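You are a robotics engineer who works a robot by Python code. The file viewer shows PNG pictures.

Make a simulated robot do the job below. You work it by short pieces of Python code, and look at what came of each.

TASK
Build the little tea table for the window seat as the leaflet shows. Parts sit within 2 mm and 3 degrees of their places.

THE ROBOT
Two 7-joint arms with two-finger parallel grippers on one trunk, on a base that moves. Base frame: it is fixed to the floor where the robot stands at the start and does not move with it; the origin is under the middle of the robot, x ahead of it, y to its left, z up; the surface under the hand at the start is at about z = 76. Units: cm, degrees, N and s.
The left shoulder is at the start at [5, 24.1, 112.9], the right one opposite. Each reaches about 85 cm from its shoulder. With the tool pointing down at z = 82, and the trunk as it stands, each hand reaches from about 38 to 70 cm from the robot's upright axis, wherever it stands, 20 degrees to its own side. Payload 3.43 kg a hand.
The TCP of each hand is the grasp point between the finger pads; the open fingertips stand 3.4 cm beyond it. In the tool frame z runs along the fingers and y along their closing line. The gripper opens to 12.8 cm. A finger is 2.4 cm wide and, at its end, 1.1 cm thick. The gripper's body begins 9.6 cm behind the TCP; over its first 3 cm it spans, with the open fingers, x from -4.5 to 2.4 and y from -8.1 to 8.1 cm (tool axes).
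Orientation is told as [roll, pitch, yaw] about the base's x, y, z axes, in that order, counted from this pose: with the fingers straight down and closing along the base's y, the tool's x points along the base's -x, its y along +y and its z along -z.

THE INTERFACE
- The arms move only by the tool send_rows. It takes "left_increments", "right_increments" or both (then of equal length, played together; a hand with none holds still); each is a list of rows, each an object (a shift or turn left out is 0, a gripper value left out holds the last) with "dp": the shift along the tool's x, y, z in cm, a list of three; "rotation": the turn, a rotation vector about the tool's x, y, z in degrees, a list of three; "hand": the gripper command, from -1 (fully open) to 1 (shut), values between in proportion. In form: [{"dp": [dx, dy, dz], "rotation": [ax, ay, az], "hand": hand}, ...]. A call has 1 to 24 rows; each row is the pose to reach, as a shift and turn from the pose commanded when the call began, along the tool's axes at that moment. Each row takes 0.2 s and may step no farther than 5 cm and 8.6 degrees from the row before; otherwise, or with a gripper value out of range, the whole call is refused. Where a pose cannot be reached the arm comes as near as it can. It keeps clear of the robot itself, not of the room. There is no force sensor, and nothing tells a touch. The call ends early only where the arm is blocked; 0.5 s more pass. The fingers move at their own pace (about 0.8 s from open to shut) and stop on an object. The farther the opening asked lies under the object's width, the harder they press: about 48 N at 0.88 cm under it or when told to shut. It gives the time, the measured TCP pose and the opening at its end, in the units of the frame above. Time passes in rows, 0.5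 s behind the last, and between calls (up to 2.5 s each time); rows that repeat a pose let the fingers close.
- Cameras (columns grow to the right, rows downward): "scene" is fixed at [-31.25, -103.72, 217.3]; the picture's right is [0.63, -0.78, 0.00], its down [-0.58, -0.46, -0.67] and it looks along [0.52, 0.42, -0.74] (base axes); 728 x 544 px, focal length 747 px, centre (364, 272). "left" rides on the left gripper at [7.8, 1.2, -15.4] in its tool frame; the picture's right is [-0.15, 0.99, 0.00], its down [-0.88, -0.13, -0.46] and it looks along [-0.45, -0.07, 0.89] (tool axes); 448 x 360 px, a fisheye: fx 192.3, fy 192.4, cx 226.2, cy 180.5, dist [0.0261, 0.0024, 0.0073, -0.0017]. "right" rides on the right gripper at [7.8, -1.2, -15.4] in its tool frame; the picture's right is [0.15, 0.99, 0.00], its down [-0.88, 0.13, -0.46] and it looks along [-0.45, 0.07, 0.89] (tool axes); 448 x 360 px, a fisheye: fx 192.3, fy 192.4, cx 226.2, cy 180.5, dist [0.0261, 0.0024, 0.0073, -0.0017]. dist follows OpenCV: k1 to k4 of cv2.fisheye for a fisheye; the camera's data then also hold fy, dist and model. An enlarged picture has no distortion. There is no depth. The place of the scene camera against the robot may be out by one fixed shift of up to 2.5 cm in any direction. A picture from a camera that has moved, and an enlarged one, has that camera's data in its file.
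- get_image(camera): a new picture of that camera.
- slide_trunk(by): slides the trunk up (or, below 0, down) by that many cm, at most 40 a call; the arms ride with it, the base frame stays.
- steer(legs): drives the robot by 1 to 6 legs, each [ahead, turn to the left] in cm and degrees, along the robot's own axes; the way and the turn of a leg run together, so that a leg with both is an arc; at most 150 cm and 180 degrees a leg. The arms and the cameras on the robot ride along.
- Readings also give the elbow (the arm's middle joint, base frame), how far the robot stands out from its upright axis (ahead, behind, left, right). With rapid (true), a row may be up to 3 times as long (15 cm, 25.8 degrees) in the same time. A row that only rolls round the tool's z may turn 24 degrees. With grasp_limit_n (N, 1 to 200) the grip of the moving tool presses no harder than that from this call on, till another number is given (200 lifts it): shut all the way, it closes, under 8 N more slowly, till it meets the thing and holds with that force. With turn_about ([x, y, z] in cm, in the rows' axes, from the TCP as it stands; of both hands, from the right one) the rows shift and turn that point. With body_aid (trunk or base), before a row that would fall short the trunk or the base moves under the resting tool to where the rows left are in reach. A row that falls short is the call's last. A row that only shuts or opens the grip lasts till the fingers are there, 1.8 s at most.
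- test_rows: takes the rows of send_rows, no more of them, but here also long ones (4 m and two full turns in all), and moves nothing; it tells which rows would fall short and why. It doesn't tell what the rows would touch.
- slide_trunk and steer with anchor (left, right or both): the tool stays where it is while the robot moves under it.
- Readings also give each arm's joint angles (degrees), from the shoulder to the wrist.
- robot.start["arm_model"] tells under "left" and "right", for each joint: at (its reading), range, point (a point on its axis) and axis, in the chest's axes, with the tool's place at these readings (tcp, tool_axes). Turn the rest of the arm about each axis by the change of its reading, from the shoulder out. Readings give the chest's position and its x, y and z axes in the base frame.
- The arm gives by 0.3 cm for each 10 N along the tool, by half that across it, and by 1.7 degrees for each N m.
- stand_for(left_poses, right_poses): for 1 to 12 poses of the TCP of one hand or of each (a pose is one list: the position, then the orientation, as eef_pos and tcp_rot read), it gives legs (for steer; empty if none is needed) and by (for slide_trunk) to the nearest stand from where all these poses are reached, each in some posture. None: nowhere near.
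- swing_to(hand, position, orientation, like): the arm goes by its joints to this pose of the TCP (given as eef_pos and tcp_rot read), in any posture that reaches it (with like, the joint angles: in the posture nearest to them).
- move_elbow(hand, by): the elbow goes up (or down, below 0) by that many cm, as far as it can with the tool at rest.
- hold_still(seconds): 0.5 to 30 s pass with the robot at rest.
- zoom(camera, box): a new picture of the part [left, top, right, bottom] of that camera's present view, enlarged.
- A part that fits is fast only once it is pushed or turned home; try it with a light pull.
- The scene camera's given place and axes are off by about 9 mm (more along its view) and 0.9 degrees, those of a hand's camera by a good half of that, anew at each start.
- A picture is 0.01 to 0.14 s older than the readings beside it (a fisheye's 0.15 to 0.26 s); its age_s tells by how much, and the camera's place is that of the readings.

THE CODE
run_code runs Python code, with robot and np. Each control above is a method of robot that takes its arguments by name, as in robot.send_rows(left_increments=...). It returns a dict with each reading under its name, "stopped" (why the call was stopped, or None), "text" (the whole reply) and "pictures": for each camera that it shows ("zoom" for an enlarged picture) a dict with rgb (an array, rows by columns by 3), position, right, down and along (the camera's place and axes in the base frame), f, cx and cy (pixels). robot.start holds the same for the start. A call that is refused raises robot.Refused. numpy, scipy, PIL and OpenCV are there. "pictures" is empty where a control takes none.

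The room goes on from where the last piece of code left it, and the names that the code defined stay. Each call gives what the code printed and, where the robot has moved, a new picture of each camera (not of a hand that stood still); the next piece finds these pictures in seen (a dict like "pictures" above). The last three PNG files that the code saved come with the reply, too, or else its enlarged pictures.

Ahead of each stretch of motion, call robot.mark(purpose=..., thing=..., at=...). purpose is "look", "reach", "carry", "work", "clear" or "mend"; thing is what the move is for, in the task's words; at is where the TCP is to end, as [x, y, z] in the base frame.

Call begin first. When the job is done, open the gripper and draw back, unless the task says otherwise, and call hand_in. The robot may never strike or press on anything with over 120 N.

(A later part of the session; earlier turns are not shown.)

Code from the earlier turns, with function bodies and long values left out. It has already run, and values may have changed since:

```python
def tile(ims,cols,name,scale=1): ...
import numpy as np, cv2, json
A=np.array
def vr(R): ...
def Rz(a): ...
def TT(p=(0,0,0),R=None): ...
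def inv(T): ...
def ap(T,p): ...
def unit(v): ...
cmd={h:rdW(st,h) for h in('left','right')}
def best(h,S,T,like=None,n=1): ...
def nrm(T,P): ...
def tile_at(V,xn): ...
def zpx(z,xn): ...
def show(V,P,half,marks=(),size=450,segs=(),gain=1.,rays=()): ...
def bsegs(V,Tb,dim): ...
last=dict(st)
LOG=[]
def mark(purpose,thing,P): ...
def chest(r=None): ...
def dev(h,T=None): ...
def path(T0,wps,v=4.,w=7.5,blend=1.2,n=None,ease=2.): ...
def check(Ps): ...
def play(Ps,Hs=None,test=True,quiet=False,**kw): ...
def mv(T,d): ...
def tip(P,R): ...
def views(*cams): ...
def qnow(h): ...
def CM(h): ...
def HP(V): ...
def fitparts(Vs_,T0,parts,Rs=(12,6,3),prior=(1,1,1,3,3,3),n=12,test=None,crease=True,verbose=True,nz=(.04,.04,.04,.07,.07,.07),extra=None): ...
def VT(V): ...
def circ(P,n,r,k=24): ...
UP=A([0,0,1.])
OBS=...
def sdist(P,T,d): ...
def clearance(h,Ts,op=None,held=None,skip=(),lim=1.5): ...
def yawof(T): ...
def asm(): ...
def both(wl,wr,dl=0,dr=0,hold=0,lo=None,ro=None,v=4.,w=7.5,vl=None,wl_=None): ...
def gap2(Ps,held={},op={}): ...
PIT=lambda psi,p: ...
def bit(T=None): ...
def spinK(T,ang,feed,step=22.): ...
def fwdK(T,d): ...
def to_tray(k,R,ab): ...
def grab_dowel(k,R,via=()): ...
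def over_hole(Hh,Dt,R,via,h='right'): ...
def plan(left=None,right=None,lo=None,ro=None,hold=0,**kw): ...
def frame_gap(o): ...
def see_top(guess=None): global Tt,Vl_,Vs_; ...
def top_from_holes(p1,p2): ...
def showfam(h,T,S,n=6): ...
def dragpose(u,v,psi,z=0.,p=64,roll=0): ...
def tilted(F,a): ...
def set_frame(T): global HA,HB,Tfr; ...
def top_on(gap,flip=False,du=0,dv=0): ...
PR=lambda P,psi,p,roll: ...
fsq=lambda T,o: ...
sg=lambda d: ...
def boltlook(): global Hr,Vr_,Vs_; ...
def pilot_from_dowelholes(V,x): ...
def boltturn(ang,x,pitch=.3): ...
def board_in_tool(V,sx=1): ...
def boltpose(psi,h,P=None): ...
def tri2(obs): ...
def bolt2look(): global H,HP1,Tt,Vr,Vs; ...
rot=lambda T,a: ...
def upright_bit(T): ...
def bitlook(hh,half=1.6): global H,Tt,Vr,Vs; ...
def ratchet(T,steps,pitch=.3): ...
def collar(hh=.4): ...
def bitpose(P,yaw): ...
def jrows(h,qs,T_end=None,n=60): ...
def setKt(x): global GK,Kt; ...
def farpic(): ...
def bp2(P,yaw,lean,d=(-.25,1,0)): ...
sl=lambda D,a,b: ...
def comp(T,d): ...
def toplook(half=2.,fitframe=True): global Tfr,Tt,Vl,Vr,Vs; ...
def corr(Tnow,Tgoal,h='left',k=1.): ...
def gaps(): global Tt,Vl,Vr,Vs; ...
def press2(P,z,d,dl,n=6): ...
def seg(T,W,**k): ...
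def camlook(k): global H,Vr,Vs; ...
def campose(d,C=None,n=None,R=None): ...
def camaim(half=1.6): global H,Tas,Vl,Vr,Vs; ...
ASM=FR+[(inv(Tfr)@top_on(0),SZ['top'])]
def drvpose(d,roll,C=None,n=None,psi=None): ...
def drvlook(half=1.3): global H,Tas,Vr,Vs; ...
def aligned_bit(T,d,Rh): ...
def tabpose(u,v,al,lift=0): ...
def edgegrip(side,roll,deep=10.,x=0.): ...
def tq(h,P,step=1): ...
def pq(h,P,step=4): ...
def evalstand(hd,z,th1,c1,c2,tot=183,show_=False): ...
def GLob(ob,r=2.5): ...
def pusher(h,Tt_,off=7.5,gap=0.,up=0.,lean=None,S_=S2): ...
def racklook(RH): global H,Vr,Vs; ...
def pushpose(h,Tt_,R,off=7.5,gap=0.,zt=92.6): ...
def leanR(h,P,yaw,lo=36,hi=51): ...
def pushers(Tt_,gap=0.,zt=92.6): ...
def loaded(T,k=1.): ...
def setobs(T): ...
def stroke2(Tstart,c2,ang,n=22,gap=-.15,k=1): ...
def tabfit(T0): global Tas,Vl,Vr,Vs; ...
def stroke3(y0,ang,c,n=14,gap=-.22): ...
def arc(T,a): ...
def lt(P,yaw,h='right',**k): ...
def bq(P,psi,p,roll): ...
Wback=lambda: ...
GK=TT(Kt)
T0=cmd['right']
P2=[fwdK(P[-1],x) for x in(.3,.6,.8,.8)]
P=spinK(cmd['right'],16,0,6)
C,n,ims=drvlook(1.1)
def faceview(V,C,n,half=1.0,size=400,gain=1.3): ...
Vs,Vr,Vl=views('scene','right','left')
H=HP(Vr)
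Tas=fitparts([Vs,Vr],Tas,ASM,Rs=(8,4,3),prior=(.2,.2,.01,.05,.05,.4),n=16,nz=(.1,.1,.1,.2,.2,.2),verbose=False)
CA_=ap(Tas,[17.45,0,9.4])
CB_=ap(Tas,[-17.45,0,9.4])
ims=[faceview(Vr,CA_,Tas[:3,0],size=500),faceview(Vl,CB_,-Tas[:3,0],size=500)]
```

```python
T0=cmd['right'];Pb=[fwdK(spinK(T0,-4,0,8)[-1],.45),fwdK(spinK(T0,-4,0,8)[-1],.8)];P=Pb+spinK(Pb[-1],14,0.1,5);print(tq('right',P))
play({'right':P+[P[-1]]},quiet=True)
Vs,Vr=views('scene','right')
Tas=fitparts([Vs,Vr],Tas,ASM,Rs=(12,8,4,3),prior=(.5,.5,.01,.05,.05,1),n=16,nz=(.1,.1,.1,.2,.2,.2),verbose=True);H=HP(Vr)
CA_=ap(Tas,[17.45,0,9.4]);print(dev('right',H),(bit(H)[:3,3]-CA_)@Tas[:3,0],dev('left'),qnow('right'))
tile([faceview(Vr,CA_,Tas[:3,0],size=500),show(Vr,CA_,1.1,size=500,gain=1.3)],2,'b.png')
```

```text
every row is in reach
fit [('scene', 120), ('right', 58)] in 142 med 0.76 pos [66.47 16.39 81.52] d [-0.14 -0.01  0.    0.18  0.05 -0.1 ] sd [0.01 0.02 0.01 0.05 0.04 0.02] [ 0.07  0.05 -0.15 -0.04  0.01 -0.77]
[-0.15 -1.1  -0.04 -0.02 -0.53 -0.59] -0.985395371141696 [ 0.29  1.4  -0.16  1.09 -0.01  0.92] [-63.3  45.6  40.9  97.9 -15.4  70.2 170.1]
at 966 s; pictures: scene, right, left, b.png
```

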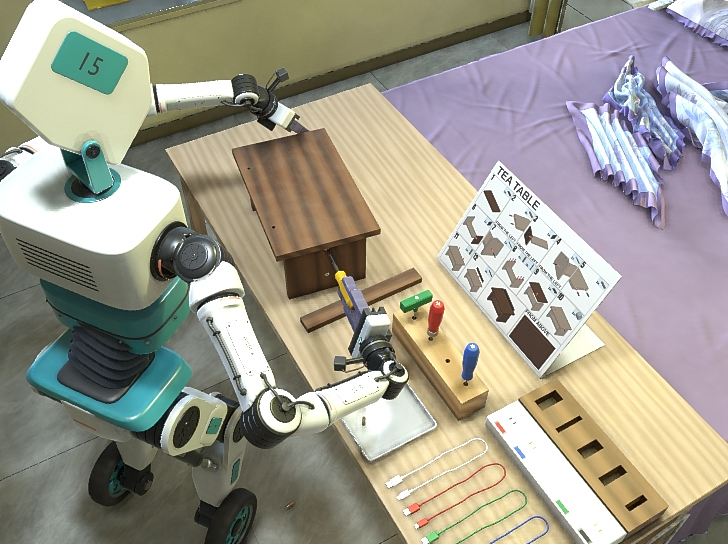

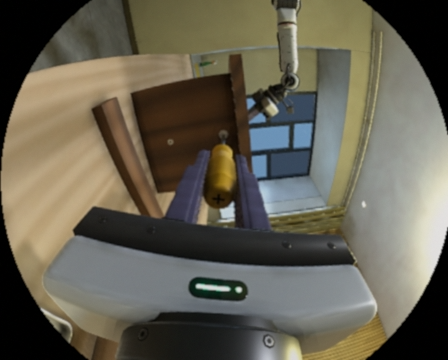

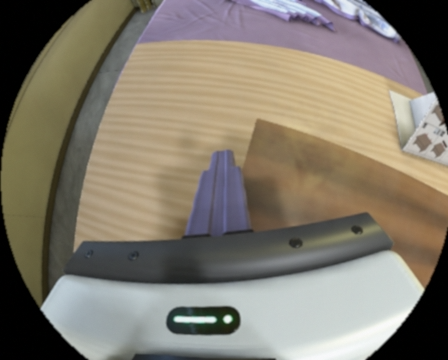

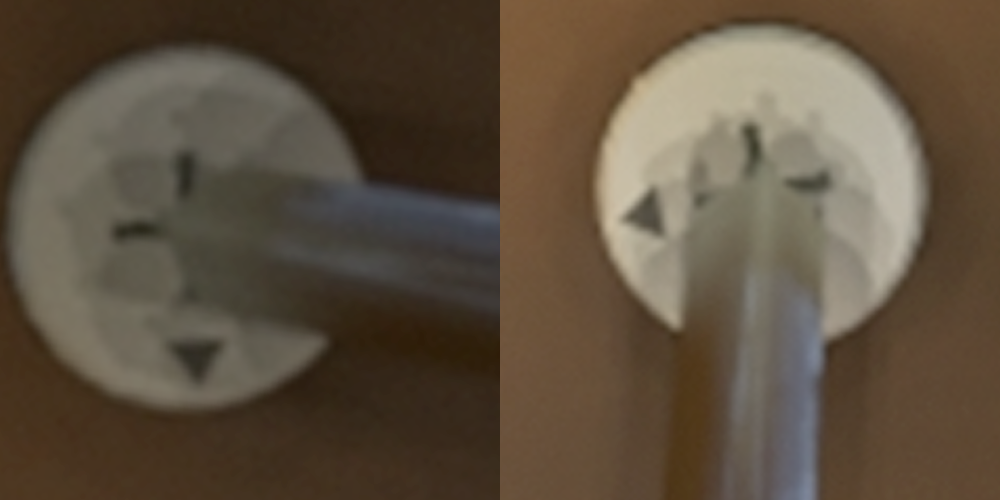

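```python
T0=cmd['right'];mark('clear','cam',fwdK(T0,-6))
P=[fwdK(spinK(T0,-a,0,8)[-1],-d) for a,d in((2,.4),(5,1.0),(8,1.6),(10,2.2),(11,2.9),(12,3.8),(16,4.8),(22,5.6),(26,6.0),(26,6.0))]
print(tq('right',P),clearance('right',P))
play({'right':P},quiet=True)
Vs,Vr=views('scene','right')
Tas=fitparts([Vs,Vr],Tas,ASM,Rs=(12,8,4,3),prior=(.5,.5,.01,.05,.05,1),n=16,nz=(.1,.1,.1,.2,.2,.2),verbose=True);H=HP(Vr)
CA_=ap(Tas,[17.45,0,9.4]);print(dev('right',H),(bit(H)[:3,3]-CA_)@Tas[:3,0],dev('left'),qnow('right'))
B=bit(H)
tile([faceview(Vr,CA_,Tas[:3,0],size=500),show(Vr,B[:3,3],1.1,size=500,gain=1.3,segs=circ(ap(B,[0,0,-.9]),B[:3,2],.3)),show(Vs,ap(B,[0,0,-2]),3,size=500,gain=1.3,segs=circ(ap(B,[0,0,-.9]),B[:3,2],.3),marks=[B[:3,3]])],3,'b.png')
```

```text
every row is in reach {}
fit [('scene', 137), ('right', 66)] in 185 med 0.33 pos [66.48 16.65 81.52] d [ 0.01  0.26 -0.   -0.15 -0.05 -0.34] sd [0.01 0.01 0.01 0.02 0.02 0.02] [ 0.07  0.2  -0.12  0.39 -0.19  0.13]
[-0.08 -0.22  0.06 -0.37  0.44 -0.52] 4.414018196353603 [ 0.17  0.74 -0.15  0.61 -0.05  0.45] [-59.8  40.5  46.4  90.4 -21.4  81.6 149.1]
at 968 s; pictures: scene, right, left, b.png
```

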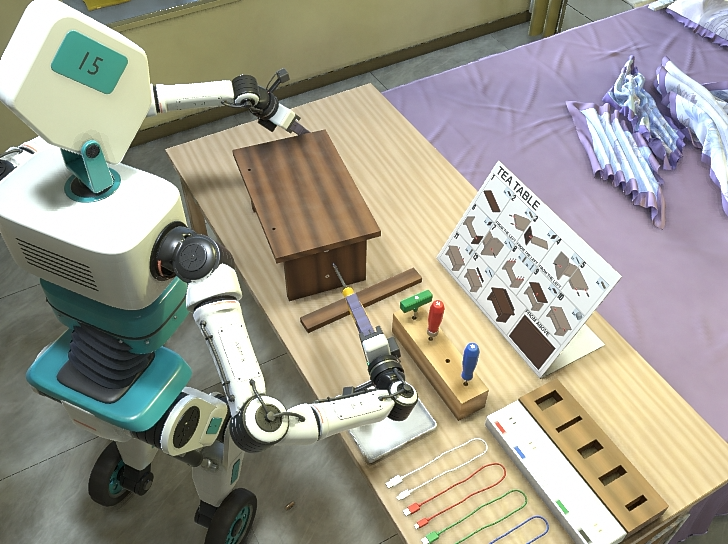

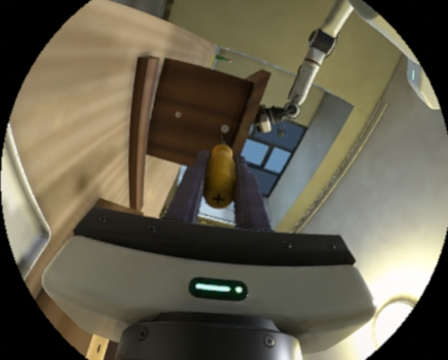

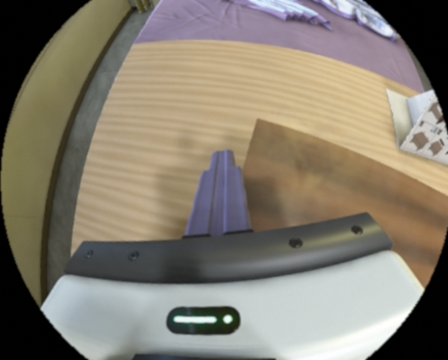

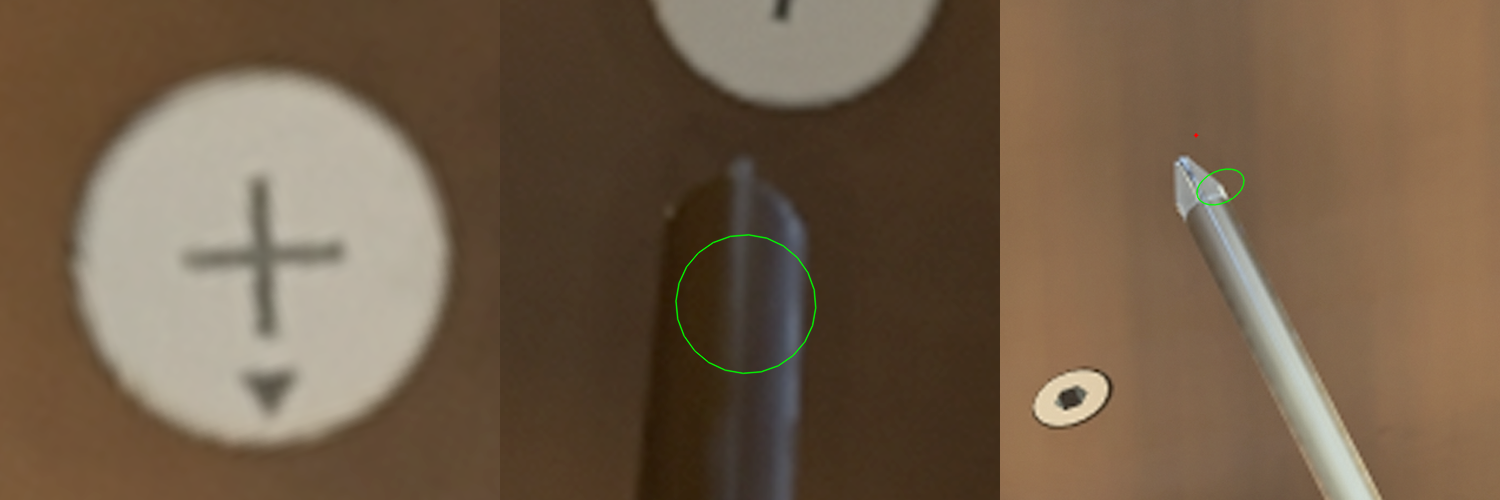

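```python
setobs(Tas);print(list(OBS))
print(cmd['left'],cmd['left'][:3,2])
t0=[l[0]['time_s'] for l in LOG]
for l,c in LOG[-45:]:
    f=lambda h:(ap(c[h],[0,0,3.4]).round(0).tolist(),c[h][:3,2].round(1).tolist(),l[h+'_opening'])
    print(l['time_s'],'L',*f('left'),'R',*f('right'),np.round(l['robot x, y, heading']).tolist())
```

```text
['table', 'rack', 'drivers', 'tray', 'leaflet', 'strip', 'rail', 'shelf', 'A', 'B', 'tkey', 'top']
[[ 0.75  0.23  0.61 75.77]
 [ 0.23 -0.97  0.09 36.12]
 [ 0.62  0.08 -0.78 95.27]
 [ 0.    0.    0.    1.  ]] [ 0.61  0.09 -0.78]
869.7 L [55.0, 16.0, 94.0] [1.0, -0.1, 0.0] 1.81 R [62.0, -14.0, 91.0] [0.1, 1.0, -0.0] 2.66 [15.0, -1.0, 14.0]
872.7 L [55.0, 16.0, 94.0] [1.0, -0.1, 0.0] 1.81 R [61.0, -14.0, 91.0] [0.0, 1.0, -0.0] 2.66 [15.0, -1.0, 14.0]
875.1 L [55.0, 16.0, 94.0] [1.0, -0.1, 0.0] 1.81 R [61.0, -14.0, 91.0] [0.0, 1.0, 0.0] 2.66 [15.0, -1.0, 14.0]
876.3 L [55.0, 16.0, 94.0] [1.0, -0.1, 0.0] 1.81 R [61.0, -14.0, 91.0] [0.0, 1.0, 0.0] 2.66 [15.0, -1.0, 14.0]
877.2 L [55.0, 16.0, 94.0] [1.0, -0.1, 0.0] 1.81 R [61.0, -14.0, 91.0] [0.0, 1.0, 0.0] 2.65 [15.0, -1.0, 14.0]
880.1 L [55.0, 16.0, 94.0] [1.0, -0.1, 0.0] 1.81 R [61.0, -14.0, 91.0] [0.0, 1.0, 0.0] 2.65 [15.0, -1.0, 14.0]
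881.4 L [55.0, 16.0, 94.0] [1.0, -0.1, 0.0] 1.81 R [61.0, -17.0, 91.0] [0.0, 1.0, 0.0] 2.65 [15.0, -1.0, 14.0]
885.4 L [59.0, 15.0, 94.0] [1.0, 0.2, 0.0] 2.98 R [67.0, -28.0, 102.0] [-0.0, 0.5, -0.9] 2.65 [15.0, -1.0, 14.0]
888.9 L [60.0, 15.0, 94.0] [1.0, 0.2, 0.0] 2.98 R [74.0, -36.0, 96.0] [-0.0, -0.0, -1.0] 2.65 [15.0, -1.0, 14.0]
890.6 L [60.0, 15.0, 94.0] [1.0, 0.2, 0.0] 1.79 R [74.0, -36.0, 96.0] [-0.0, -0.0, -1.0] 2.65 [15.0, -1.0, 14.0]
892.2 L [60.0, 15.0, 94.0] [1.0, 0.2, 0.0] 1.79 R [74.0, -36.0, 96.0] [-0.0, -0.0, -1.0] 2.65 [15.0, -1.0, 14.0]
893.0 L [60.0, 15.0, 94.0] [1.0, 0.2, 0.0] 1.79 R [74.0, -36.0, 89.0] [-0.0, -0.0, -1.0] 4.57 [15.0, -1.0, 14.0]
895.5 L [60.0, 15.0, 96.0] [1.0, 0.2, 0.0] 1.79 R [74.0, -36.0, 98.0] [-0.0, -0.0, -1.0] 4.57 [15.0, -1.0, 14.0]
901.0 L [67.0, 18.0, 94.0] [0.4, -0.9, -0.0] 1.79 R [92.0, 12.0, 100.0] [0.4, 0.2, -0.9] 0.03 [15.0, -1.0, 14.0]
902.2 L [67.0, 18.0, 94.0] [0.4, -0.9, -0.0] 3.19 R [92.0, 12.0, 100.0] [0.4, 0.2, -0.9] 0.03 [15.0, -1.0, 14.0]
906.1 L [49.0, 29.0, 100.0] [0.2, -0.5, -0.8] 0.0 R [92.0, 12.0, 100.0] [0.4, 0.2, -0.9] 0.03 [15.0, -1.0, 14.0]
909.0 L [45.0, 21.0, 93.0] [0.0, 0.0, -1.0] 0.0 R [92.0, 12.0, 93.0] [0.4, 0.2, -0.9] 0.03 [15.0, -1.0, 14.0]
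911.6 L [53.0, 34.0, 93.0] [0.0, 0.0, -1.0] 0.0 R [83.0, -1.0, 93.0] [0.0, 0.0, -1.0] 0.03 [15.0, -1.0, 14.0]
915.1 L [76.0, 37.0, 93.0] [0.6, 0.1, -0.8] 0.0 R [54.0, -5.0, 93.0] [-0.4, -0.2, -0.9] 0.03 [15.0, -1.0, 14.0]
916.0 L [76.0, 36.0, 93.0] [0.6, 0.1, -0.8] 0.0 R [54.0, -4.0, 93.0] [-0.4, -0.2, -0.9] 0.03 [15.0, -1.0, 14.0]
917.2 L [78.0, 36.0, 93.0] [0.6, 0.1, -0.8] 0.0 R [52.0, -3.0, 93.0] [-0.4, -0.2, -0.9] 0.03 [15.0, -1.0, 14.0]
921.8 L [78.0, 36.0, 93.0] [0.6, 0.1, -0.8] 0.0 R [55.0, -40.0, 79.0] [0.0, 0.0, -1.0] 2.31 [15.0, -1.0, 14.0]
923.6 L [78.0, 36.0, 93.0] [0.6, 0.1, -0.8] 0.0 R [55.0, -40.0, 77.0] [0.0, 0.0, -1.0] 1.22 [15.0, -1.0, 14.0]
923.9 L [78.0, 36.0, 93.0] [0.6, 0.1, -0.8] 0.0 R [55.0, -40.0, 77.0] [0.0, 0.0, -1.0] 1.22 [15.0, -1.0, 14.0]
928.3 L [78.0, 36.0, 93.0] [0.6, 0.1, -0.8] 0.0 R [61.0, -24.0, 90.0] [0.0, 0.5, -0.9] 1.22 [15.0, -1.0, 14.0]
932.4 L [78.0, 36.0, 93.0] [0.6, 0.1, -0.8] 0.0 R [64.0, -3.0, 91.0] [0.2, 1.0, 0.0] 1.22 [15.0, -1.0, 14.0]
933.5 L [78.0, 36.0, 93.0] [0.6, 0.1, -0.8] 0.0 R [64.0, -2.0, 91.0] [0.2, 1.0, 0.0] 1.22 [15.0, -1.0, 14.0]
934.9 L [78.0, 36.0, 93.0] [0.6, 0.1, -0.8] 0.0 R [64.0, -1.0, 91.0] [0.2, 1.0, 0.0] 1.22 [15.0, -1.0, 14.0]
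935.6 L [78.0, 36.0, 93.0] [0.6, 0.1, -0.8] 0.0 R [64.0, -1.0, 91.0] [0.2, 1.0, 0.0] 2.13 [15.0, -1.0, 14.0]
937.1 L [78.0, 36.0, 93.0] [0.6, 0.1, -0.8] 0.0 R [64.0, -2.0, 91.0] [0.2, 1.0, 0.0] 0.0 [15.0, -1.0, 14.0]
938.8 L [78.0, 36.0, 93.0] [0.6, 0.1, -0.8] 0.0 R [64.0, -0.0, 91.0] [0.2, 1.0, 0.0] 0.0 [15.0, -1.0, 14.0]
940.3 L [78.0, 36.0, 93.0] [0.6, 0.1, -0.8] 0.0 R [63.0, -4.0, 91.0] [0.2, 1.0, 0.0] 5.03 [15.0, -1.0, 14.0]
944.2 L [78.0, 36.0, 93.0] [0.6, 0.1, -0.8] 0.0 R [74.0, -36.0, 97.0] [0.0, 0.0, -1.0] 5.03 [15.0, -1.0, 14.0]
946.6 L [78.0, 36.0, 93.0] [0.6, 0.1, -0.8] 0.0 R [74.0, -36.0, 89.0] [0.0, 0.0, -1.0] 2.66 [15.0, -1.0, 14.0]
946.9 L [78.0, 36.0, 93.0] [0.6, 0.1, -0.8] 0.0 R [74.0, -36.0, 89.0] [0.0, 0.0, -1.0] 2.66 [15.0, -1.0, 14.0]
950.2 L [78.0, 36.0, 93.0] [0.6, 0.1, -0.8] 0.0 R [62.0, -28.0, 96.0] [0.1, 0.7, -0.7] 2.66 [15.0, -1.0, 14.0]
953.3 L [78.0, 36.0, 93.0] [0.6, 0.1, -0.8] 0.0 R [62.0, -15.0, 91.0] [0.2, 1.0, 0.0] 2.66 [15.0, -1.0, 14.0]
954.6 L [78.0, 36.0, 93.0] [0.6, 0.1, -0.8] 0.0 R [62.0, -13.0, 91.0] [0.1, 1.0, 0.0] 2.66 [15.0, -1.0, 14.0]
955.8 L [78.0, 36.0, 93.0] [0.6, 0.1, -0.8] 0.0 R [62.0, -13.0, 91.0] [0.1, 1.0, 0.0] 2.66 [15.0, -1.0, 14.0]
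959.3 L [78.0, 36.0, 93.0] [0.6, 0.1, -0.8] 0.0 R [62.0, -13.0, 91.0] [0.2, 1.0, -0.0] 2.66 [15.0, -1.0, 14.0]
960.9 L [78.0, 36.0, 93.0] [0.6, 0.1, -0.8] 0.0 R [62.0, -12.0, 91.0] [0.2, 1.0, -0.0] 2.65 [15.0, -1.0, 14.0]
962.6 L [78.0, 36.0, 93.0] [0.6, 0.1, -0.8] 0.0 R [62.0, -12.0, 91.0] [0.2, 1.0, -0.0] 2.65 [15.0, -1.0, 14.0]
964.1 L [78.0, 36.0, 93.0] [0.6, 0.1, -0.8] 0.0 R [62.0, -12.0, 91.0] [0.2, 1.0, -0.0] 2.65 [15.0, -1.0, 14.0]
965.9 L [78.0, 36.0, 93.0] [0.6, 0.1, -0.8] 0.0 R [62.0, -11.0, 91.0] [0.2, 1.0, -0.0] 2.66 [15.0, -1.0, 14.0]
968.2 L [78.0, 36.0, 93.0] [0.6, 0.1, -0.8] 0.0 R [61.0, -17.0, 91.0] [0.2, 1.0, -0.0] 2.66 [15.0, -1.0, 14.0]
at 968 s; pictures: none, as the robot has not moved
```

```python
CB_=ap(Tas,[-17.45,0,9.4]);nB_=-Tas[:3,0]
def seesB(T,h='left',P=None):
    P=CB_ if P is None else P;Cm=T@CM(h);c=Cm[:3,3];q=ap(inv(Cm),P);off=np.degrees(np.arccos(q[2]/np.linalg.norm(q)))
    d=c-P;el=d[2]/max(d@nB_,1e-3);S=ap(inv(T),P+np.linspace(0,.97,60)[:,None]*d)
    body=sdist(S,TT([0,0,-13]),[4.8,16.2,6.8]).min();fin=sdist(S,TT([0,0,-3]),[2.4,3.4,13]).min()
    return off,el,body,fin,np.linalg.norm(d),q[:2]/q[2]
res=[]
T0=cmd['left']
for du in(-6,-3,0):
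  for dv in(8,12,16,20):
    for dz in(0,-4,-8):
      for yaw in(0,-15,-30,-45):
        for rol in(0,-20,-40):
          T=tip(ap(T0,[0,0,3.4])+[du,dv,dz],Rz(yaw)@T0[:3,:3]@Rz(rol));o,el,b,f,d,x=seesB(T)
          if o<52 and el<.75 and b>.8 and f>.8:
              res.append((max(np.linalg.norm([du,dv,dz])/4,np.linalg.norm(vr(T[:3,:3]@T0[:3,:3].T))/7.5),du,dv,dz,yaw,rol,round(o),round(el,2),round(d),T))
res.sort(key=lambda r:r[0])
for r in res[:14]:
    P=path(T0,[mv(T0,[0,2.5,0]),r[-1]]);print(np.round(r[:-1],1),tq('left',P),clearance('left',P[2:]))
```

```text
[  3.7  -6.    8.   -8.  -45.  -40.   34.    0.6  21. ] left hand would fall short: row 7 (row 7: joint 4 at its end (1 is at the shoulder); short by 0.5 cm and 1.0 degrees; the last pose is in reach with the trunk moved by -5.0 cm; with body_aid the robot looks for a place from which the rows are in reach) {}
[  3.7  -6.   12.   -4.  -45.  -40.   32.    0.7  27. ] left hand would fall short: row 6, 7 (row 6: the arm is stretched; short by 2.0 cm and 4.0 degrees; no clear posture reaches the last pose from here; it does with the base 10.0 cm ahead and 0.0 to the left; it does with the tool turned by [13.0, -20.0, 18.0] degrees about the base axes; with body_aid the robot looks for a place from which the rows are in reach) {}
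[  3.9  -6.   12.   -8.  -30.  -20.   44.    0.7  22. ] every row is in reach {}
[  3.9  -6.   12.   -8.  -45.  -40.   39.    0.5  25. ] left hand would fall short: row 6, 7 (row 6: joint 4 at its end (1 is at the shoulder); short by 2.6 cm and 5.0 degrees; no clear posture reaches the last pose from here; it does with the base 10.0 cm ahead and 0.0 to the left; it does with the tool turned by [13.0, -20.0, 18.0] degrees about the base axes; with body_aid the robot looks for a place from which the rows are in reach) {}
[  4.1  -3.   16.    0.  -45.  -40.   31.    0.8  33. ] left hand would fall short: row 4, 5, 6, 7 (row 4: the arm is stretched; short by 0.6 cm and 1.0 degrees; no clear posture reaches the last pose from here; it does with the base 20.0 cm ahead and 0.0 to the left; with body_aid the robot looks for a place from which the rows are in reach) {}
[  4.2  -6.   12.   -8.  -45.  -20.   44.    0.6  23. ] left hand would fall short: row 6, 7 (row 6: the arm is stretched; short by 2.4 cm and 5.0 degrees; no clear posture reaches the last pose from here; it does with the base 10.0 cm ahead and 0.0 to the left; it does with the tool turned by [4.0, -24.0, 18.0] degrees about the base axes; with body_aid the robot looks for a place from which the rows are in reach) {}
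[  4.2  -3.   12.   -8.  -45.  -20.   45.    0.6  23. ] left hand would fall short: row 5, 6, 7 (row 5: the arm is stretched; short by 2.7 cm and 6.0 degrees; no clear posture reaches the last pose from here; it does with the base 10.0 cm ahead and 0.0 to the left; it does with the tool turned by [4.0, -24.0, 18.0] degrees about the base axes; with body_aid the robot looks for a place from which the rows are in reach) {}
[  4.2  -3.   16.   -4.  -45.  -20.   42.    0.7  29. ] left hand would fall short: row 4, 5, 6, 7 (row 4: the arm is stretched; short by 0.3 cm and 1.0 degrees; no clear posture reaches the last pose from here; it does with the base 20.0 cm ahead and 0.0 to the left; with body_aid the robot looks for a place from which the rows are in reach) {}
[  4.2   0.   12.   -8.  -45.  -20.   47.    0.6  24. ] left hand would fall short: row 4, 5, 6, 7 (row 4: the arm is stretched; short by 1.4 cm and 3.0 degrees; no clear posture reaches the last pose from here; it does with the base 20.0 cm ahead and 0.0 to the left; with body_aid the robot looks for a place from which the rows are in reach) {}
[  4.2   0.   16.   -4.  -45.  -20.   44.    0.7  29. ] left hand would fall short: row 4, 5, 6, 7 (row 4: the arm is stretched; short by 2.3 cm and 5.0 degrees; no clear posture reaches the last pose from here; it does with the base 20.0 cm ahead and 0.0 to the left; with body_aid the robot looks for a place from which the rows are in reach) {}
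[  4.4  -6.   16.   -4.  -30.  -20.   42.    0.7  28. ] every row is in reach {}
[  4.4  -6.   16.   -4.  -45.  -20.   42.    0.7  29. ] left hand would fall short: row 5, 6, 7 (row 5: the arm is stretched; short by 1.7 cm and 3.0 degrees; no clear posture reaches the last pose from here; it does with the base 10.0 cm ahead and 0.0 to the left; it does with the tool turned by [4.0, -24.0, 18.0] degrees about the base axes; with body_aid the robot looks for a place from which the rows are in reach) {}
[  4.4  -6.   16.   -4.  -45.  -40.   36.    0.6  30. ] left hand would fall short: row 5, 6, 7 (row 5: the arm is stretched; short by 2.0 cm and 3.0 degrees; no clear posture reaches the last pose from here; it does with the base 10.0 cm ahead and 0.0 to the left; it does with the tool turned by [13.0, -20.0, 18.0] degrees about the base axes; with body_aid the robot looks for a place from which the rows are in reach) {}
[  4.5   0.   16.   -8.  -45.  -20.   51.    0.5  27. ] left hand would fall short: row 4, 5, 6, 7 (row 4: the arm is stretched; short by 2.6 cm and 5.0 degrees; no clear posture reaches the last pose from here; it does with the base 20.0 cm ahead and 0.0 to the left; with body_aid the robot looks for a place from which the rows are in reach) {}
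at 968 s; pictures: scene
```

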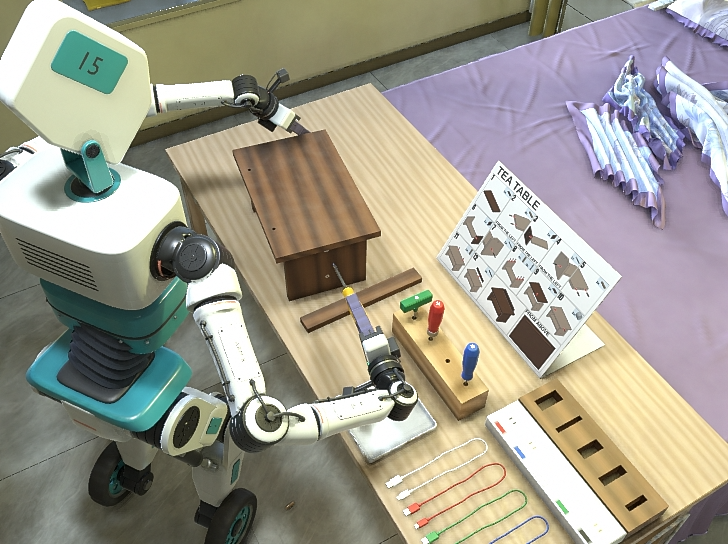

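```python
T0=cmd['left'];T=tip(ap(T0,[0,0,3.4])+[-10,11,-8],Rz(-28)@T0[:3,:3]@Rz(-35));print(seesB(T))
P=path(T0,[mv(T0,[0,2.5,0]),T]);print(tq('left',P),clearance('left',P[2:]))
mark('clear','tea table',T)
play({'left':P+[P[-1]]*2})
Vs,Vr,Vl=views('scene','right','left')
Tas=fitparts([Vs,Vr,Vl],Tas,ASM,Rs=(12,8,4,3),prior=(.5,.5,.01,.05,.05,1),n=16,nz=(.1,.1,.1,.2,.2,.2),verbose=True)
CB_=ap(Tas,[-17.45,0,9.4]);CA_=ap(Tas,[17.45,0,9.4])
tile([faceview(Vl,CB_,-Tas[:3,0],size=600,gain=1.5),faceview(Vr,CA_,Tas[:3,0],size=600)],2,'b.png')
```

```text
(np.float64(39.304147120460726), np.float64(0.6536693529455674), np.float64(1.8530405182991754), np.float64(4.911919890402321), np.float64(23.460489728735563), array([ 0.81, -0.1 ]))
every row is in reach {}
L t 970.1 tip [67.86 47.41 84.6 ] dev [-0.01  0.09 -0.04 -0.04  0.23  0.51] cam  op 0.0 q [78, 23, -84, 58, -84, 50, 16]
fit [('scene', 139), ('right', 56), ('left', 78)] in 227 med 0.33 pos [66.48 16.65 81.52] d [ 0.    0.   -0.   -0.02 -0.01 -0.  ] sd [0.01 0.01 0.01 0.02 0.02 0.01] [ 0.06  0.33 -0.04  0.77 -0.07  0.19] [-0.13  0.3  -0.17  0.13  0.42  0.09]
at 970 s; pictures: scene, left, b.png
```

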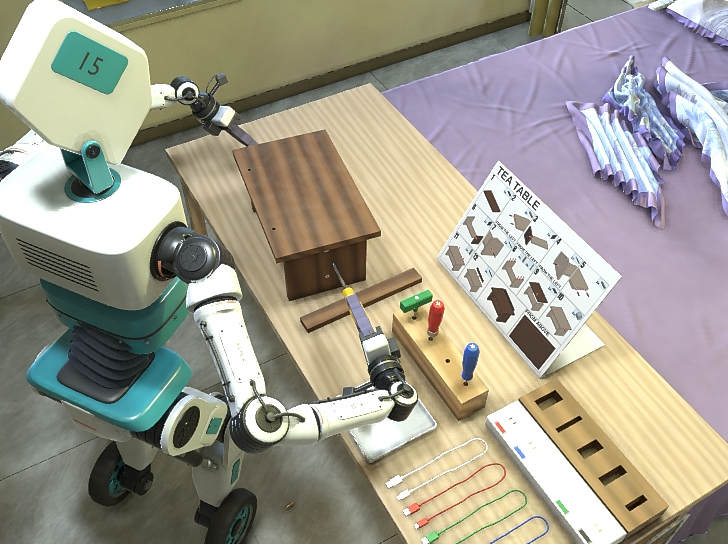

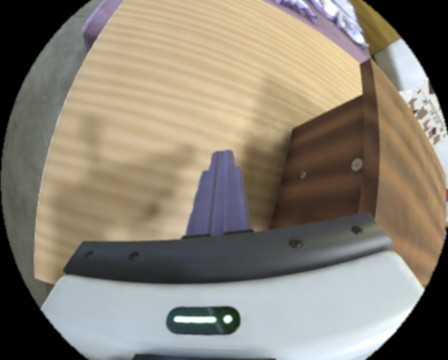

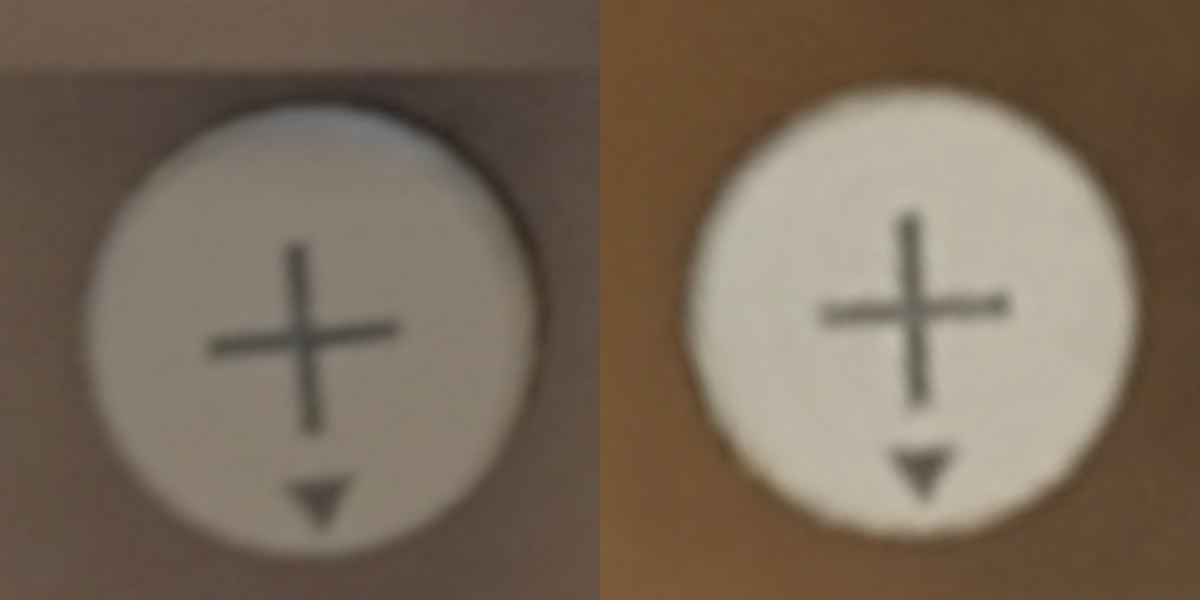

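```python
def fingpts(op):
    o=op/2;P=[]
    for z in np.linspace(-4,3.4,38):
        t=1.05 if z>-.6 else 1.7
        for x in np.linspace(-1.16,1.16,7):
            for y in (o,o+t/2,o+t):P+=[[x,y,z],[x,-y,z]]
    return A(P)
DRV=lambda:np.vstack([ap(GK,[0,0,-z])+r*A([np.cos(a),np.sin(a),0]) for z,r in [(0,0),(1,.3),(3,.3),(5,.3),(7,.3),(9,1.),(11,1.33),(13,1.33)] for a in np.radians(np.arange(0,360,45))])
def contact(h,Tt,q,nq,yaw,gap=0.,z=92.5,**k):
    """hand pose whose fingers touch the top's edge at the point q (table frame, outward normal nq)"""
    P=ap(Tt,[q[0],q[1],0]);P[2]=z;nn=Tt[:3,:3]@[nq[0],nq[1],0];op=last[h+'_opening']
    R=leanR(h,P+2*nn,yaw,**k);F=fingpts(op)@R.T-3.4*R[:,2]+P;m=(F[:,2]>93.2)&(F[:,2]<95.1)
    tt=np.cross(UP,nn);s=((F[m]-P)@nn);i=s.argmin();c=(F[m][s<s[i]+.25].mean(0)-P)@tt
    return tip(P+nn*(gap-s[i])-c*tt,R)
Tt=lambda th,O=None:TT(Tas[:3,3] if O is None else [O[0],O[1],Tas[2,3]],Rz(th)@Tas[:3,:3])
y0=np.degrees(np.arctan2(Tas[1,1],Tas[0,1]));print(y0, yawof(cmd['left']),qnow('left'),qnow('right'))
TH1=-55;TH2=-176
for ly in (-90,0,90):
  print('left yaw',ly)
  for th in (0,-28,TH1):
    T=contact('left',Tt(th),(-17,-12.5),(0,-1),ly+y0+th*.5);Q=best('left',chest(),T,qnow('left'));print(th,ap(T,[0,0,3.4]).round(1),T[:3,2],None if Q is None else Q.round())
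for ry in (90,-90):
  print('right yaw',ry)
  for th in (0,-28,TH1):
    T=contact('right',Tt(th),(17,12.5),(0,1),ry+y0+th*.6);Q=best('right',chest(),T,qnow('right'));print(th,ap(T,[0,0,3.4]).round(1),T[:3,2],None if Q is None else Q.round())
  for th in (TH1,-90,-130,TH2):
    T=contact('right',Tt(th),(-20,9.5),(-1,0),ry+y0+90+TH1+(th-TH1)*.6-15);Q=best('right',chest(),T,qnow('right'));print(th,ap(T,[0,0,3.4]).round(1),T[:3,2],None if Q is None else Q.round())
for l,c in LOG:
    if 900<l['time_s']<918:print(l['time_s'],round(yawof(c['left'])),np.round(l['left_joint angles']).tolist(),round(yawof(c['right'])),np.round(l['right_joint angles']).tolist(),l['chest position'][2])
```

```text
-9.536877046870217 -151.06866315990018 [ 77.8  22.6 -84.4  57.8 -84.2  49.5  16.1] [-59.9  40.5  46.4  90.4 -21.4  81.5 149.2]
left yaw -90
0 [56.  35.7 92.5] [ 0.02  0.   -1.  ] [ 102.   10. -100.   71.  -77.   86.  105.   35.   27.    6.   29.]
-28 [66.6 39.1 92.5] [ 0.44  0.09 -0.89] [  94.   12.  -92.   73. -103.   69.   95.   36.   29.    2.   35.]
-55 [77.1 37.  92.5] [ 0.61  0.09 -0.78] [  90.   -2.  -93.   51. -108.   54.   78.   36.   21.   -0.   21.]
left yaw 0
0 [55.8 35.7 92.5] [ 0.02  0.   -1.  ] [  93.   10.  -86.   71.  -89.   95. -164.   36.   28.    2.    8.]
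-28 [66.4 38.9 92.5] [ 0.44  0.09 -0.89] [  60.   -4.  -35.   74. -154.   99.  162.   33.   21.  -14.   10.]
-55 [76.9 36.9 92.5] [ 0.61  0.09 -0.78] [  74.   -6.  -58.   52. -139.   69.  157.   35.   19.   -8.   15.]
left yaw 90
0 [56.  35.7 92.5] [ 0.02  0.   -1.  ] [ 96.  10. -90.  71. -85.  92. -74.  36.  28.   3.  23.]
-28 [66.6 39.1 92.5] [ 0.44  0.09 -0.89] [  99.   12. -102.   73.  -96.   63.  -84.   35.   28.    5.   35.]
-55 [77.1 37.  92.5] [ 0.61  0.09 -0.78] [  94.   -2. -102.   51. -100.   50. -101.   36.   21.    2.   21.]
right yaw 90
0 [78.3 -2.6 92.5] [ 0.  0. -1.] [-48. 126.  35.  85. -64.  75. 151.  20. -48.  12.  18.]
-28 [68.  -6.1 92.5] [ 0.  0. -1.] [-19. 142.  -5. 113. -45.  51. 165.  15. -43.  23.   5.]
-55 [57.1 -4.6 92.5] [-0.34 -0.13 -0.93] [-51. 113.  49. 115. 119. -92.  28.  16. -52.   8.  15.]
-55 [93.8 19.5 92.5] [ 0.53  0.28 -0.8 ] [  64.   28.  -36.   64. -146.   78.  130.   31.  -38.  -11.   18.]
-90 [87.7  3.7 92.5] [ 0.23  0.07 -0.97] [-55. 138.  34.  72. -63.  60. 150.  25. -44.  12.   9.]
-130 [73.8 -6.8 92.5] [ 0.  0. -1.] [-26. 139.  -1. 100. -45.  57. 167.  17. -45.  20.   5.]
-176 [54.1 -5.5 92.5] [-0.43 -0.17 -0.89] [-46. 116.  41. 116. 125. -91.  47.  17. -51.   9.  20.]
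right yaw -90
0 [78.3 -2.6 92.5] [ 0.  0. -1.] [-52. 124.  42.  85. -68.  78. -28.  20. -49.  10.  14.]
-28 [68.  -6.1 92.5] [ 0.  0. -1.] [-48. 104.  51. 113. -81.  89.   5.  12. -54.   5.  18.]
-55 [57.1 -4.6 92.5] [-0.34 -0.13 -0.93] [-51. 113.  49. 115. -61.  92.  28.  16. -52.   8.  15.]
-55 [93.8 19.5 92.5] [ 0.53  0.28 -0.8 ] [ 58.   3.   9.  64.  -5. -85. 104.  32. -26. -15.  26.]
-90 [87.7  3.7 92.5] [ 0.23  0.07 -0.97] [-55. 138.  34.  72. -63.  60. -30.  25. -44.  12.   9.]
-130 [73.8 -6.8 92.5] [ 0.  0. -1.] [-44. 111.  42. 100. -76.  83.   3.  15. -53.   8.  22.]
-176 [54.1 -5.5 92.5] [-0.43 -0.17 -0.89] [-46. 116.  41. 116. -55.  91.  47.  17. -51.   9.  20.]
901.0 -158 [59.0, 3.0, -62.0, 44.0, -37.0, 68.0, -8.0] 178 [-55.0, 145.0, 37.0, 64.0, -63.0, 56.0, 52.0] 114.64
902.2 -158 [59.0, 2.0, -62.0, 41.0, -37.0, 69.0, -9.0] 178 [-55.0, 145.0, 37.0, 64.0, -63.0, 56.0, 52.0] 114.82
906.1 -159 [91.0, 35.0, -78.0, 98.0, -65.0, 76.0, 48.0] 178 [-55.0, 146.0, 38.0, 64.0, -62.0, 56.0, 52.0] 114.82
909.0 -165 [102.0, 8.0, -94.0, 103.0, -78.0, 86.0, 74.0] 178 [-60.0, 146.0, 34.0, 68.0, -66.0, 45.0, 57.0] 114.82
911.6 -165 [99.0, 12.0, -95.0, 78.0, -80.0, 90.0, 45.0] 180 [-52.0, 134.0, 32.0, 72.0, -56.0, 73.0, 44.0] 114.77
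915.1 -163 [93.0, 2.0, -97.0, 58.0, -106.0, 53.0, 44.0] 178 [-36.0, 125.0, 25.0, 116.0, -48.0, 82.0, 68.0] 114.93
916.0 -163 [93.0, 1.0, -98.0, 58.0, -107.0, 53.0, 45.0] 178 [-37.0, 127.0, 26.0, 115.0, -47.0, 82.0, 69.0] 114.84
917.2 -163 [92.0, -4.0, -96.0, 48.0, -104.0, 53.0, 39.0] 178 [-37.0, 128.0, 26.0, 119.0, -46.0, 80.0, 72.0] 114.83
at 970 s; pictures: none, as the robot has not moved
```

```python
def rollof(T,psi,p): 
    R=PIT(psi,p).T@bit(T)[:3,:3];return np.degrees(np.arctan2(R[1,0],R[0,0]))
print('roll now',rollof(cmd['right'],80.5,0),'bit',bit()[:3,3])
def stage(h,ths,q,nq,yaws,**k): return [contact(h,Tt(t),q,nq,y,**k) for t,y in zip(ths,yaws)]
for ya,yb,yc,yd in((233,215,255,200),(70,45,80,30),(180,180,178,178),(100,70,100,50)):
    S1=stage('right',np.linspace(0,TH1,6),(17,12.5),(0,1),np.linspace(ya,yb,6))
    S2=stage('right',np.linspace(TH1,TH2,11),(-20,9.5),(-1,0),np.linspace(yc,yd,11))
    pre=contact('right',Tt(0),(17,12.5),(0,1),ya,gap=3)
    r1=261-ya;r0=260
    via=[bq((68,-10,87),81,25,r0+(r1-r0)*.33),bq((76,-10,83),81,55,r0+(r1-r0)*.66),pre]
    mid=[lt((62,-12,94),yb),lt((84,-8,94),(yb+yc)/2),lt((95,8,93.5),yc)]
    P=path(cmd['right'],via+S1[:1]);print(ya,len(P),tq('right',P)[:330],clearance('right',P[:-3],held=DRV()))
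    P=P+S1+path(S1[-1],mid+S2[:1])+S2;print('   all',tq('right',P)[:330])
```

```text
roll now -100.00183446598466 bit [63.18 -4.73 90.95]
233 36 every row is in reach {'body/drivers': (0.76, 12, 33), 'cam/drivers': (-0.78, 14, 33)}
   all every row is in reach
70 18 every row is in reach {'finger/drivers': (1.34, 7, 15), 'finger/tkey': (1.15, 7, 15), 'body/drivers': (0.67, 6, 15)}
   all right hand would fall short: row 11, 12, 19, 23, 24 (row 11: joint 2, 7 at its end (1 is at the shoulder); short by 5.9 cm and 13.0 degrees; another posture of the arm reaches the last pose; with body_aid the robot looks for a place from which the rows are in reach)
180 30 every row is in reach {'finger/drivers': (1.15, 12, 27), 'finger/tkey': (1.5, 11, 27), 'body/drivers': (0.42, 11, 27), 'cam/drivers': (-0.26, 13, 27)}
   all right hand would fall short: row 20 (row 20: joint 1, 2 at its end (1 is at the shoulder); short by 2.0 cm and 1.0 degrees; another posture of the arm reaches the last pose; with body_aid the robot looks for a place from which the rows are in reach)
100 21 every row is in reach {'finger/drivers': (1.07, 9, 18), 'finger/tkey': (1.05, 8, 18), 'body/drivers': (1.02, 8, 18)}
   all right hand would fall short: row 19, 20, 24 (row 19: joint 1, 2 at its end (1 is at the shoulder); short by 1.0 cm and 0.0 degrees; another posture of the arm reaches the last pose; with body_aid the robot looks for a place from which the rows are in reach)
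at 970 s; pictures: scene
```

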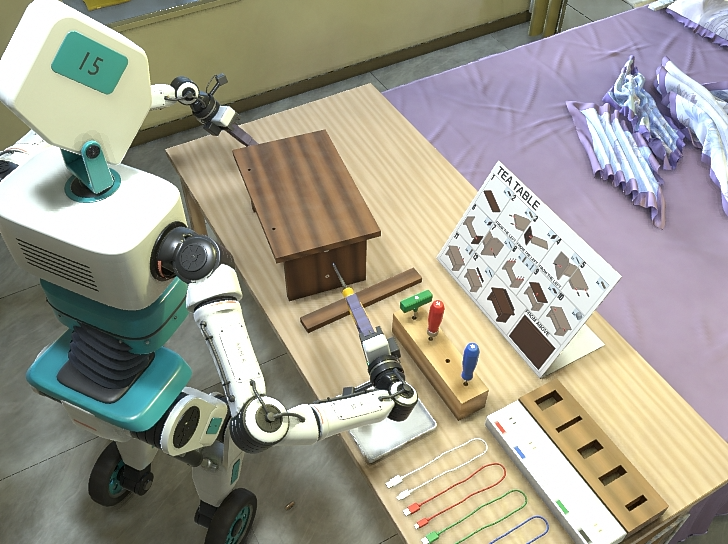

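```python
ya,yb,yc,yd=233,215,255,200
S1r=stage('right',np.linspace(0,TH1,6),(17,12.5),(0,1),np.linspace(ya,yb,6))
pre=contact('right',Tt(0),(17,12.5),(0,1),ya,gap=2.5);r1=261-ya;r0=260
via=[bq((64,-7,87.5),81,28,r0+(r1-r0)*.25),bq((70,-7,84),81,55,r0+(r1-r0)*.55),bq((79.5,-6,81.5),81,80,r0+(r1-r0)*.85),pre,(contact('right',Tt(0),(17,12.5),(0,1),ya,gap=.7),1.5)]
yl=-160
preL=contact('left',Tt(0),(-17,-12.5),(0,-1),yl,gap=.7)
viaL=[lt((56,45,89),-155,'left'),lt((52,39,92.5),yl,'left'),(preL,1.5)]
Ps,Hs=both(viaL,via,hold=1,w=12,wl_=7.5,dl=8)
print(len(Ps['right']),check(Ps));print(clearance('right',Ps['right'],held=DRV()),clearance('left',Ps['left']));print(gap2(Ps))
pq('right',Ps['right'],3)
```

```text
25 ['every row is in reach', 'every row is in reach']
{'finger/top': (0.71, 23, 25)} {'finger/top': (0.7, 18, 25)}
[38. 38. 39. 39. 39. 39. 39. 39. 40. 40. 40. 41. 41. 42. 42. 42. 42. 41. 39. 37. 35. 34. 33. 33. 33.]
[[-51, 35, 52, 91, -33, 86, 157], [-49, 36, 62, 98, -48, 89, 143], [-48, 39, 70, 107, -60, 90, 125], [-49, 53, 69, 108, -66, 89, 103], [-52, 66, 68, 108, -73, 86, 80], [-34, 87, 43, 97, -74, 86, 53], [-45, 110, 40, 86, -69, 78, 22], [-50, 128, 35, 79, -62, 75, -6], [-49, 127, 35, 83, -63, 75, -4]]
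at 970 s; pictures: scene
```

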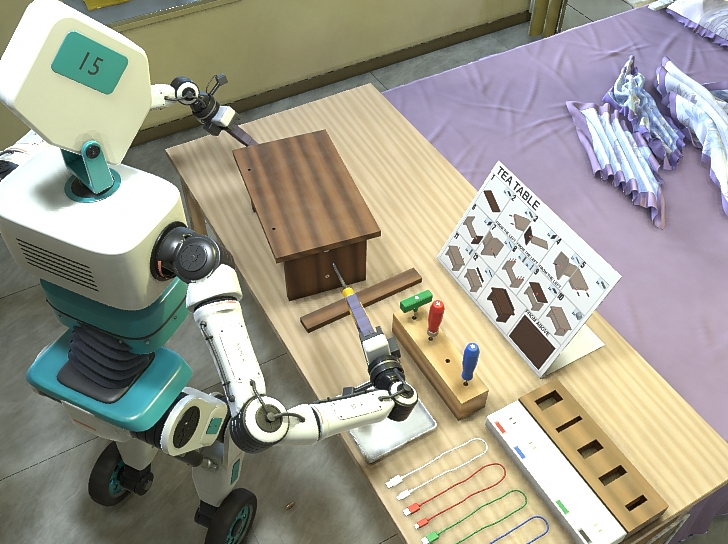

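```python
Ps,Hs=both(viaL,via,hold=1,w=8.0,wl_=7.5,dl=18)
print(len(Ps['right']),check(Ps),clearance('right',Ps['right'],held=DRV()))
mark('mend','tea table',Ps['right'][-1])
play(Ps,Hs)
```

```text
35 ['every row is in reach', 'every row is in reach'] {'finger/top': (0.71, 33, 35)}
L t 977.8 tip [54.85 36.21 92.5 ] dev [ 0.15 -0.07 -0.24  0.02  0.48  0.2 ] cam  op 0.0 q [98, 12, -94, 74, -82, 89, 46]
R t 977.8 tip [79.26 -2.97 92.5 ] dev [ 0.02 -0.18 -0.09 -0.04  0.28 -0.1 ] cam  op 2.66 q [-52, 124, 42, 82, -67, 78, -3]
at 978 s; pictures: scene, right, left
```

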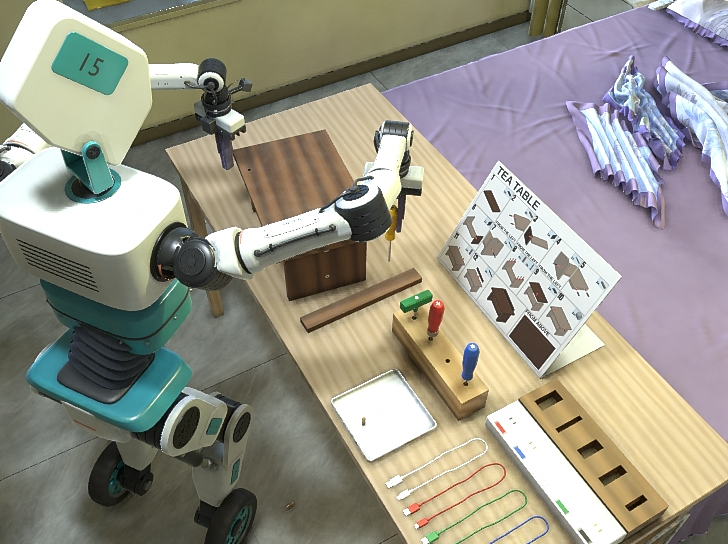

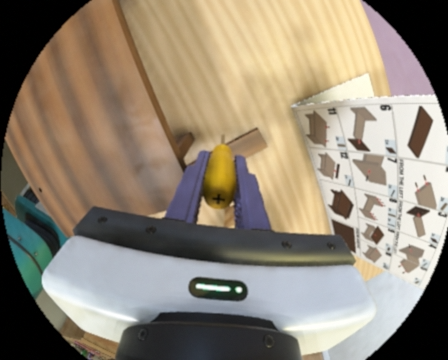

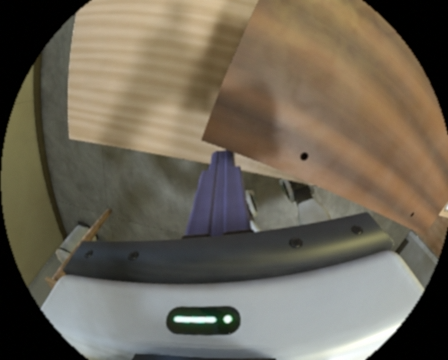

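```python
def ease(N,e=2.5):
    t=np.arange(N)+.5;sp=np.minimum(1,np.minimum(t,N-t)/e);return np.cumsum(sp)/sp.sum()
s_=np.r_[0,ease(13)]
Pr=[contact('right',Tt(TH1*x),(17,12.5),(0,1),ya+(yb-ya)*x,gap=-.05) for x in s_]
Pl=[contact('left',Tt(TH1*x),(-17,-12.5),(0,-1),yl-5*x,gap=-.05) for x in s_]
Ps={'left':Pl,'right':Pr};print(check(Ps),clearance('right',Pr,held=DRV(),skip=('top','A','B','shelf')),gap2(Ps))
print([round(np.linalg.norm(vr(b[:3,:3]@a[:3,:3].T)),1) for a,b in zip(Pl,Pl[1:])],[round(np.linalg.norm(vr(b[:3,:3]@a[:3,:3].T)),1) for a,b in zip(Pr,Pr[1:])])
mark('mend','tea table',Pr[-1])
play(Ps)
Vs,Vr,Vl=views('scene','right','left')
T1=fitparts([Vs,Vr,Vl],Tt(TH1),ASM,Rs=(30,18,8,4),prior=(1,1,.01,.05,.05,3),n=16,nz=(.1,.1,.1,.2,.2,.2),verbose=True)
tile([show(Vs,T1[:3,3]+[0,0,8],28,size=700,segs=sum([bsegs(Vs,T1@Tp,d) for Tp,d in ASM],[]))],1,'b.png')
```

```text
['every row is in reach', 'every row is in reach'] {} [32. 32. 32. 32. 31. 31. 30. 30. 29. 27. 26. 24. 22. 22.]
[np.float64(0.9), np.float64(2.7), np.float64(4.6), np.float64(4.7), np.float64(4.8), np.float64(5.0), np.float64(5.1), np.float64(5.3), np.float64(4.8), np.float64(0.5), np.float64(0.6), np.float64(0.4), np.float64(0.1)] [np.float64(0.3), np.float64(1.0), np.float64(1.7), np.float64(1.7), np.float64(1.7), np.float64(1.7), np.float64(2.4), np.float64(4.8), np.float64(4.7), np.float64(4.6), np.float64(4.4), np.float64(2.6), np.float64(0.8)]
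L t 981.2 tip [75.86 36.2  92.5 ] dev [ 0.01  0.04 -0.3   0.42  0.37  0.16] cam  op 0.0 q [92, 0, -97, 57, -107, 54, 45]
R t 981.2 tip [56.83 -4.51 92.5 ] dev [ 0.14 -0.26  0.04 -0.45  0.29 -0.18] cam  op 2.65 q [-41, 118, 36, 115, -57, 87, 37]
fit [('scene', 85), ('right', 30), ('left', 31)] in 136 med 0.26 pos [65.96 16.18 81.52] d [-0.52 -0.47  0.   -0.02 -0.01  0.44] sd [0.01 0.01 0.01 0.04 0.03 0.03] [-0.12  0.06 -0.07 -0.03  0.02 -0.02] [-0.01  0.14 -0.15  0.02  0.05 -0.37]
at 981 s; pictures: scene, right, left, b.png
```

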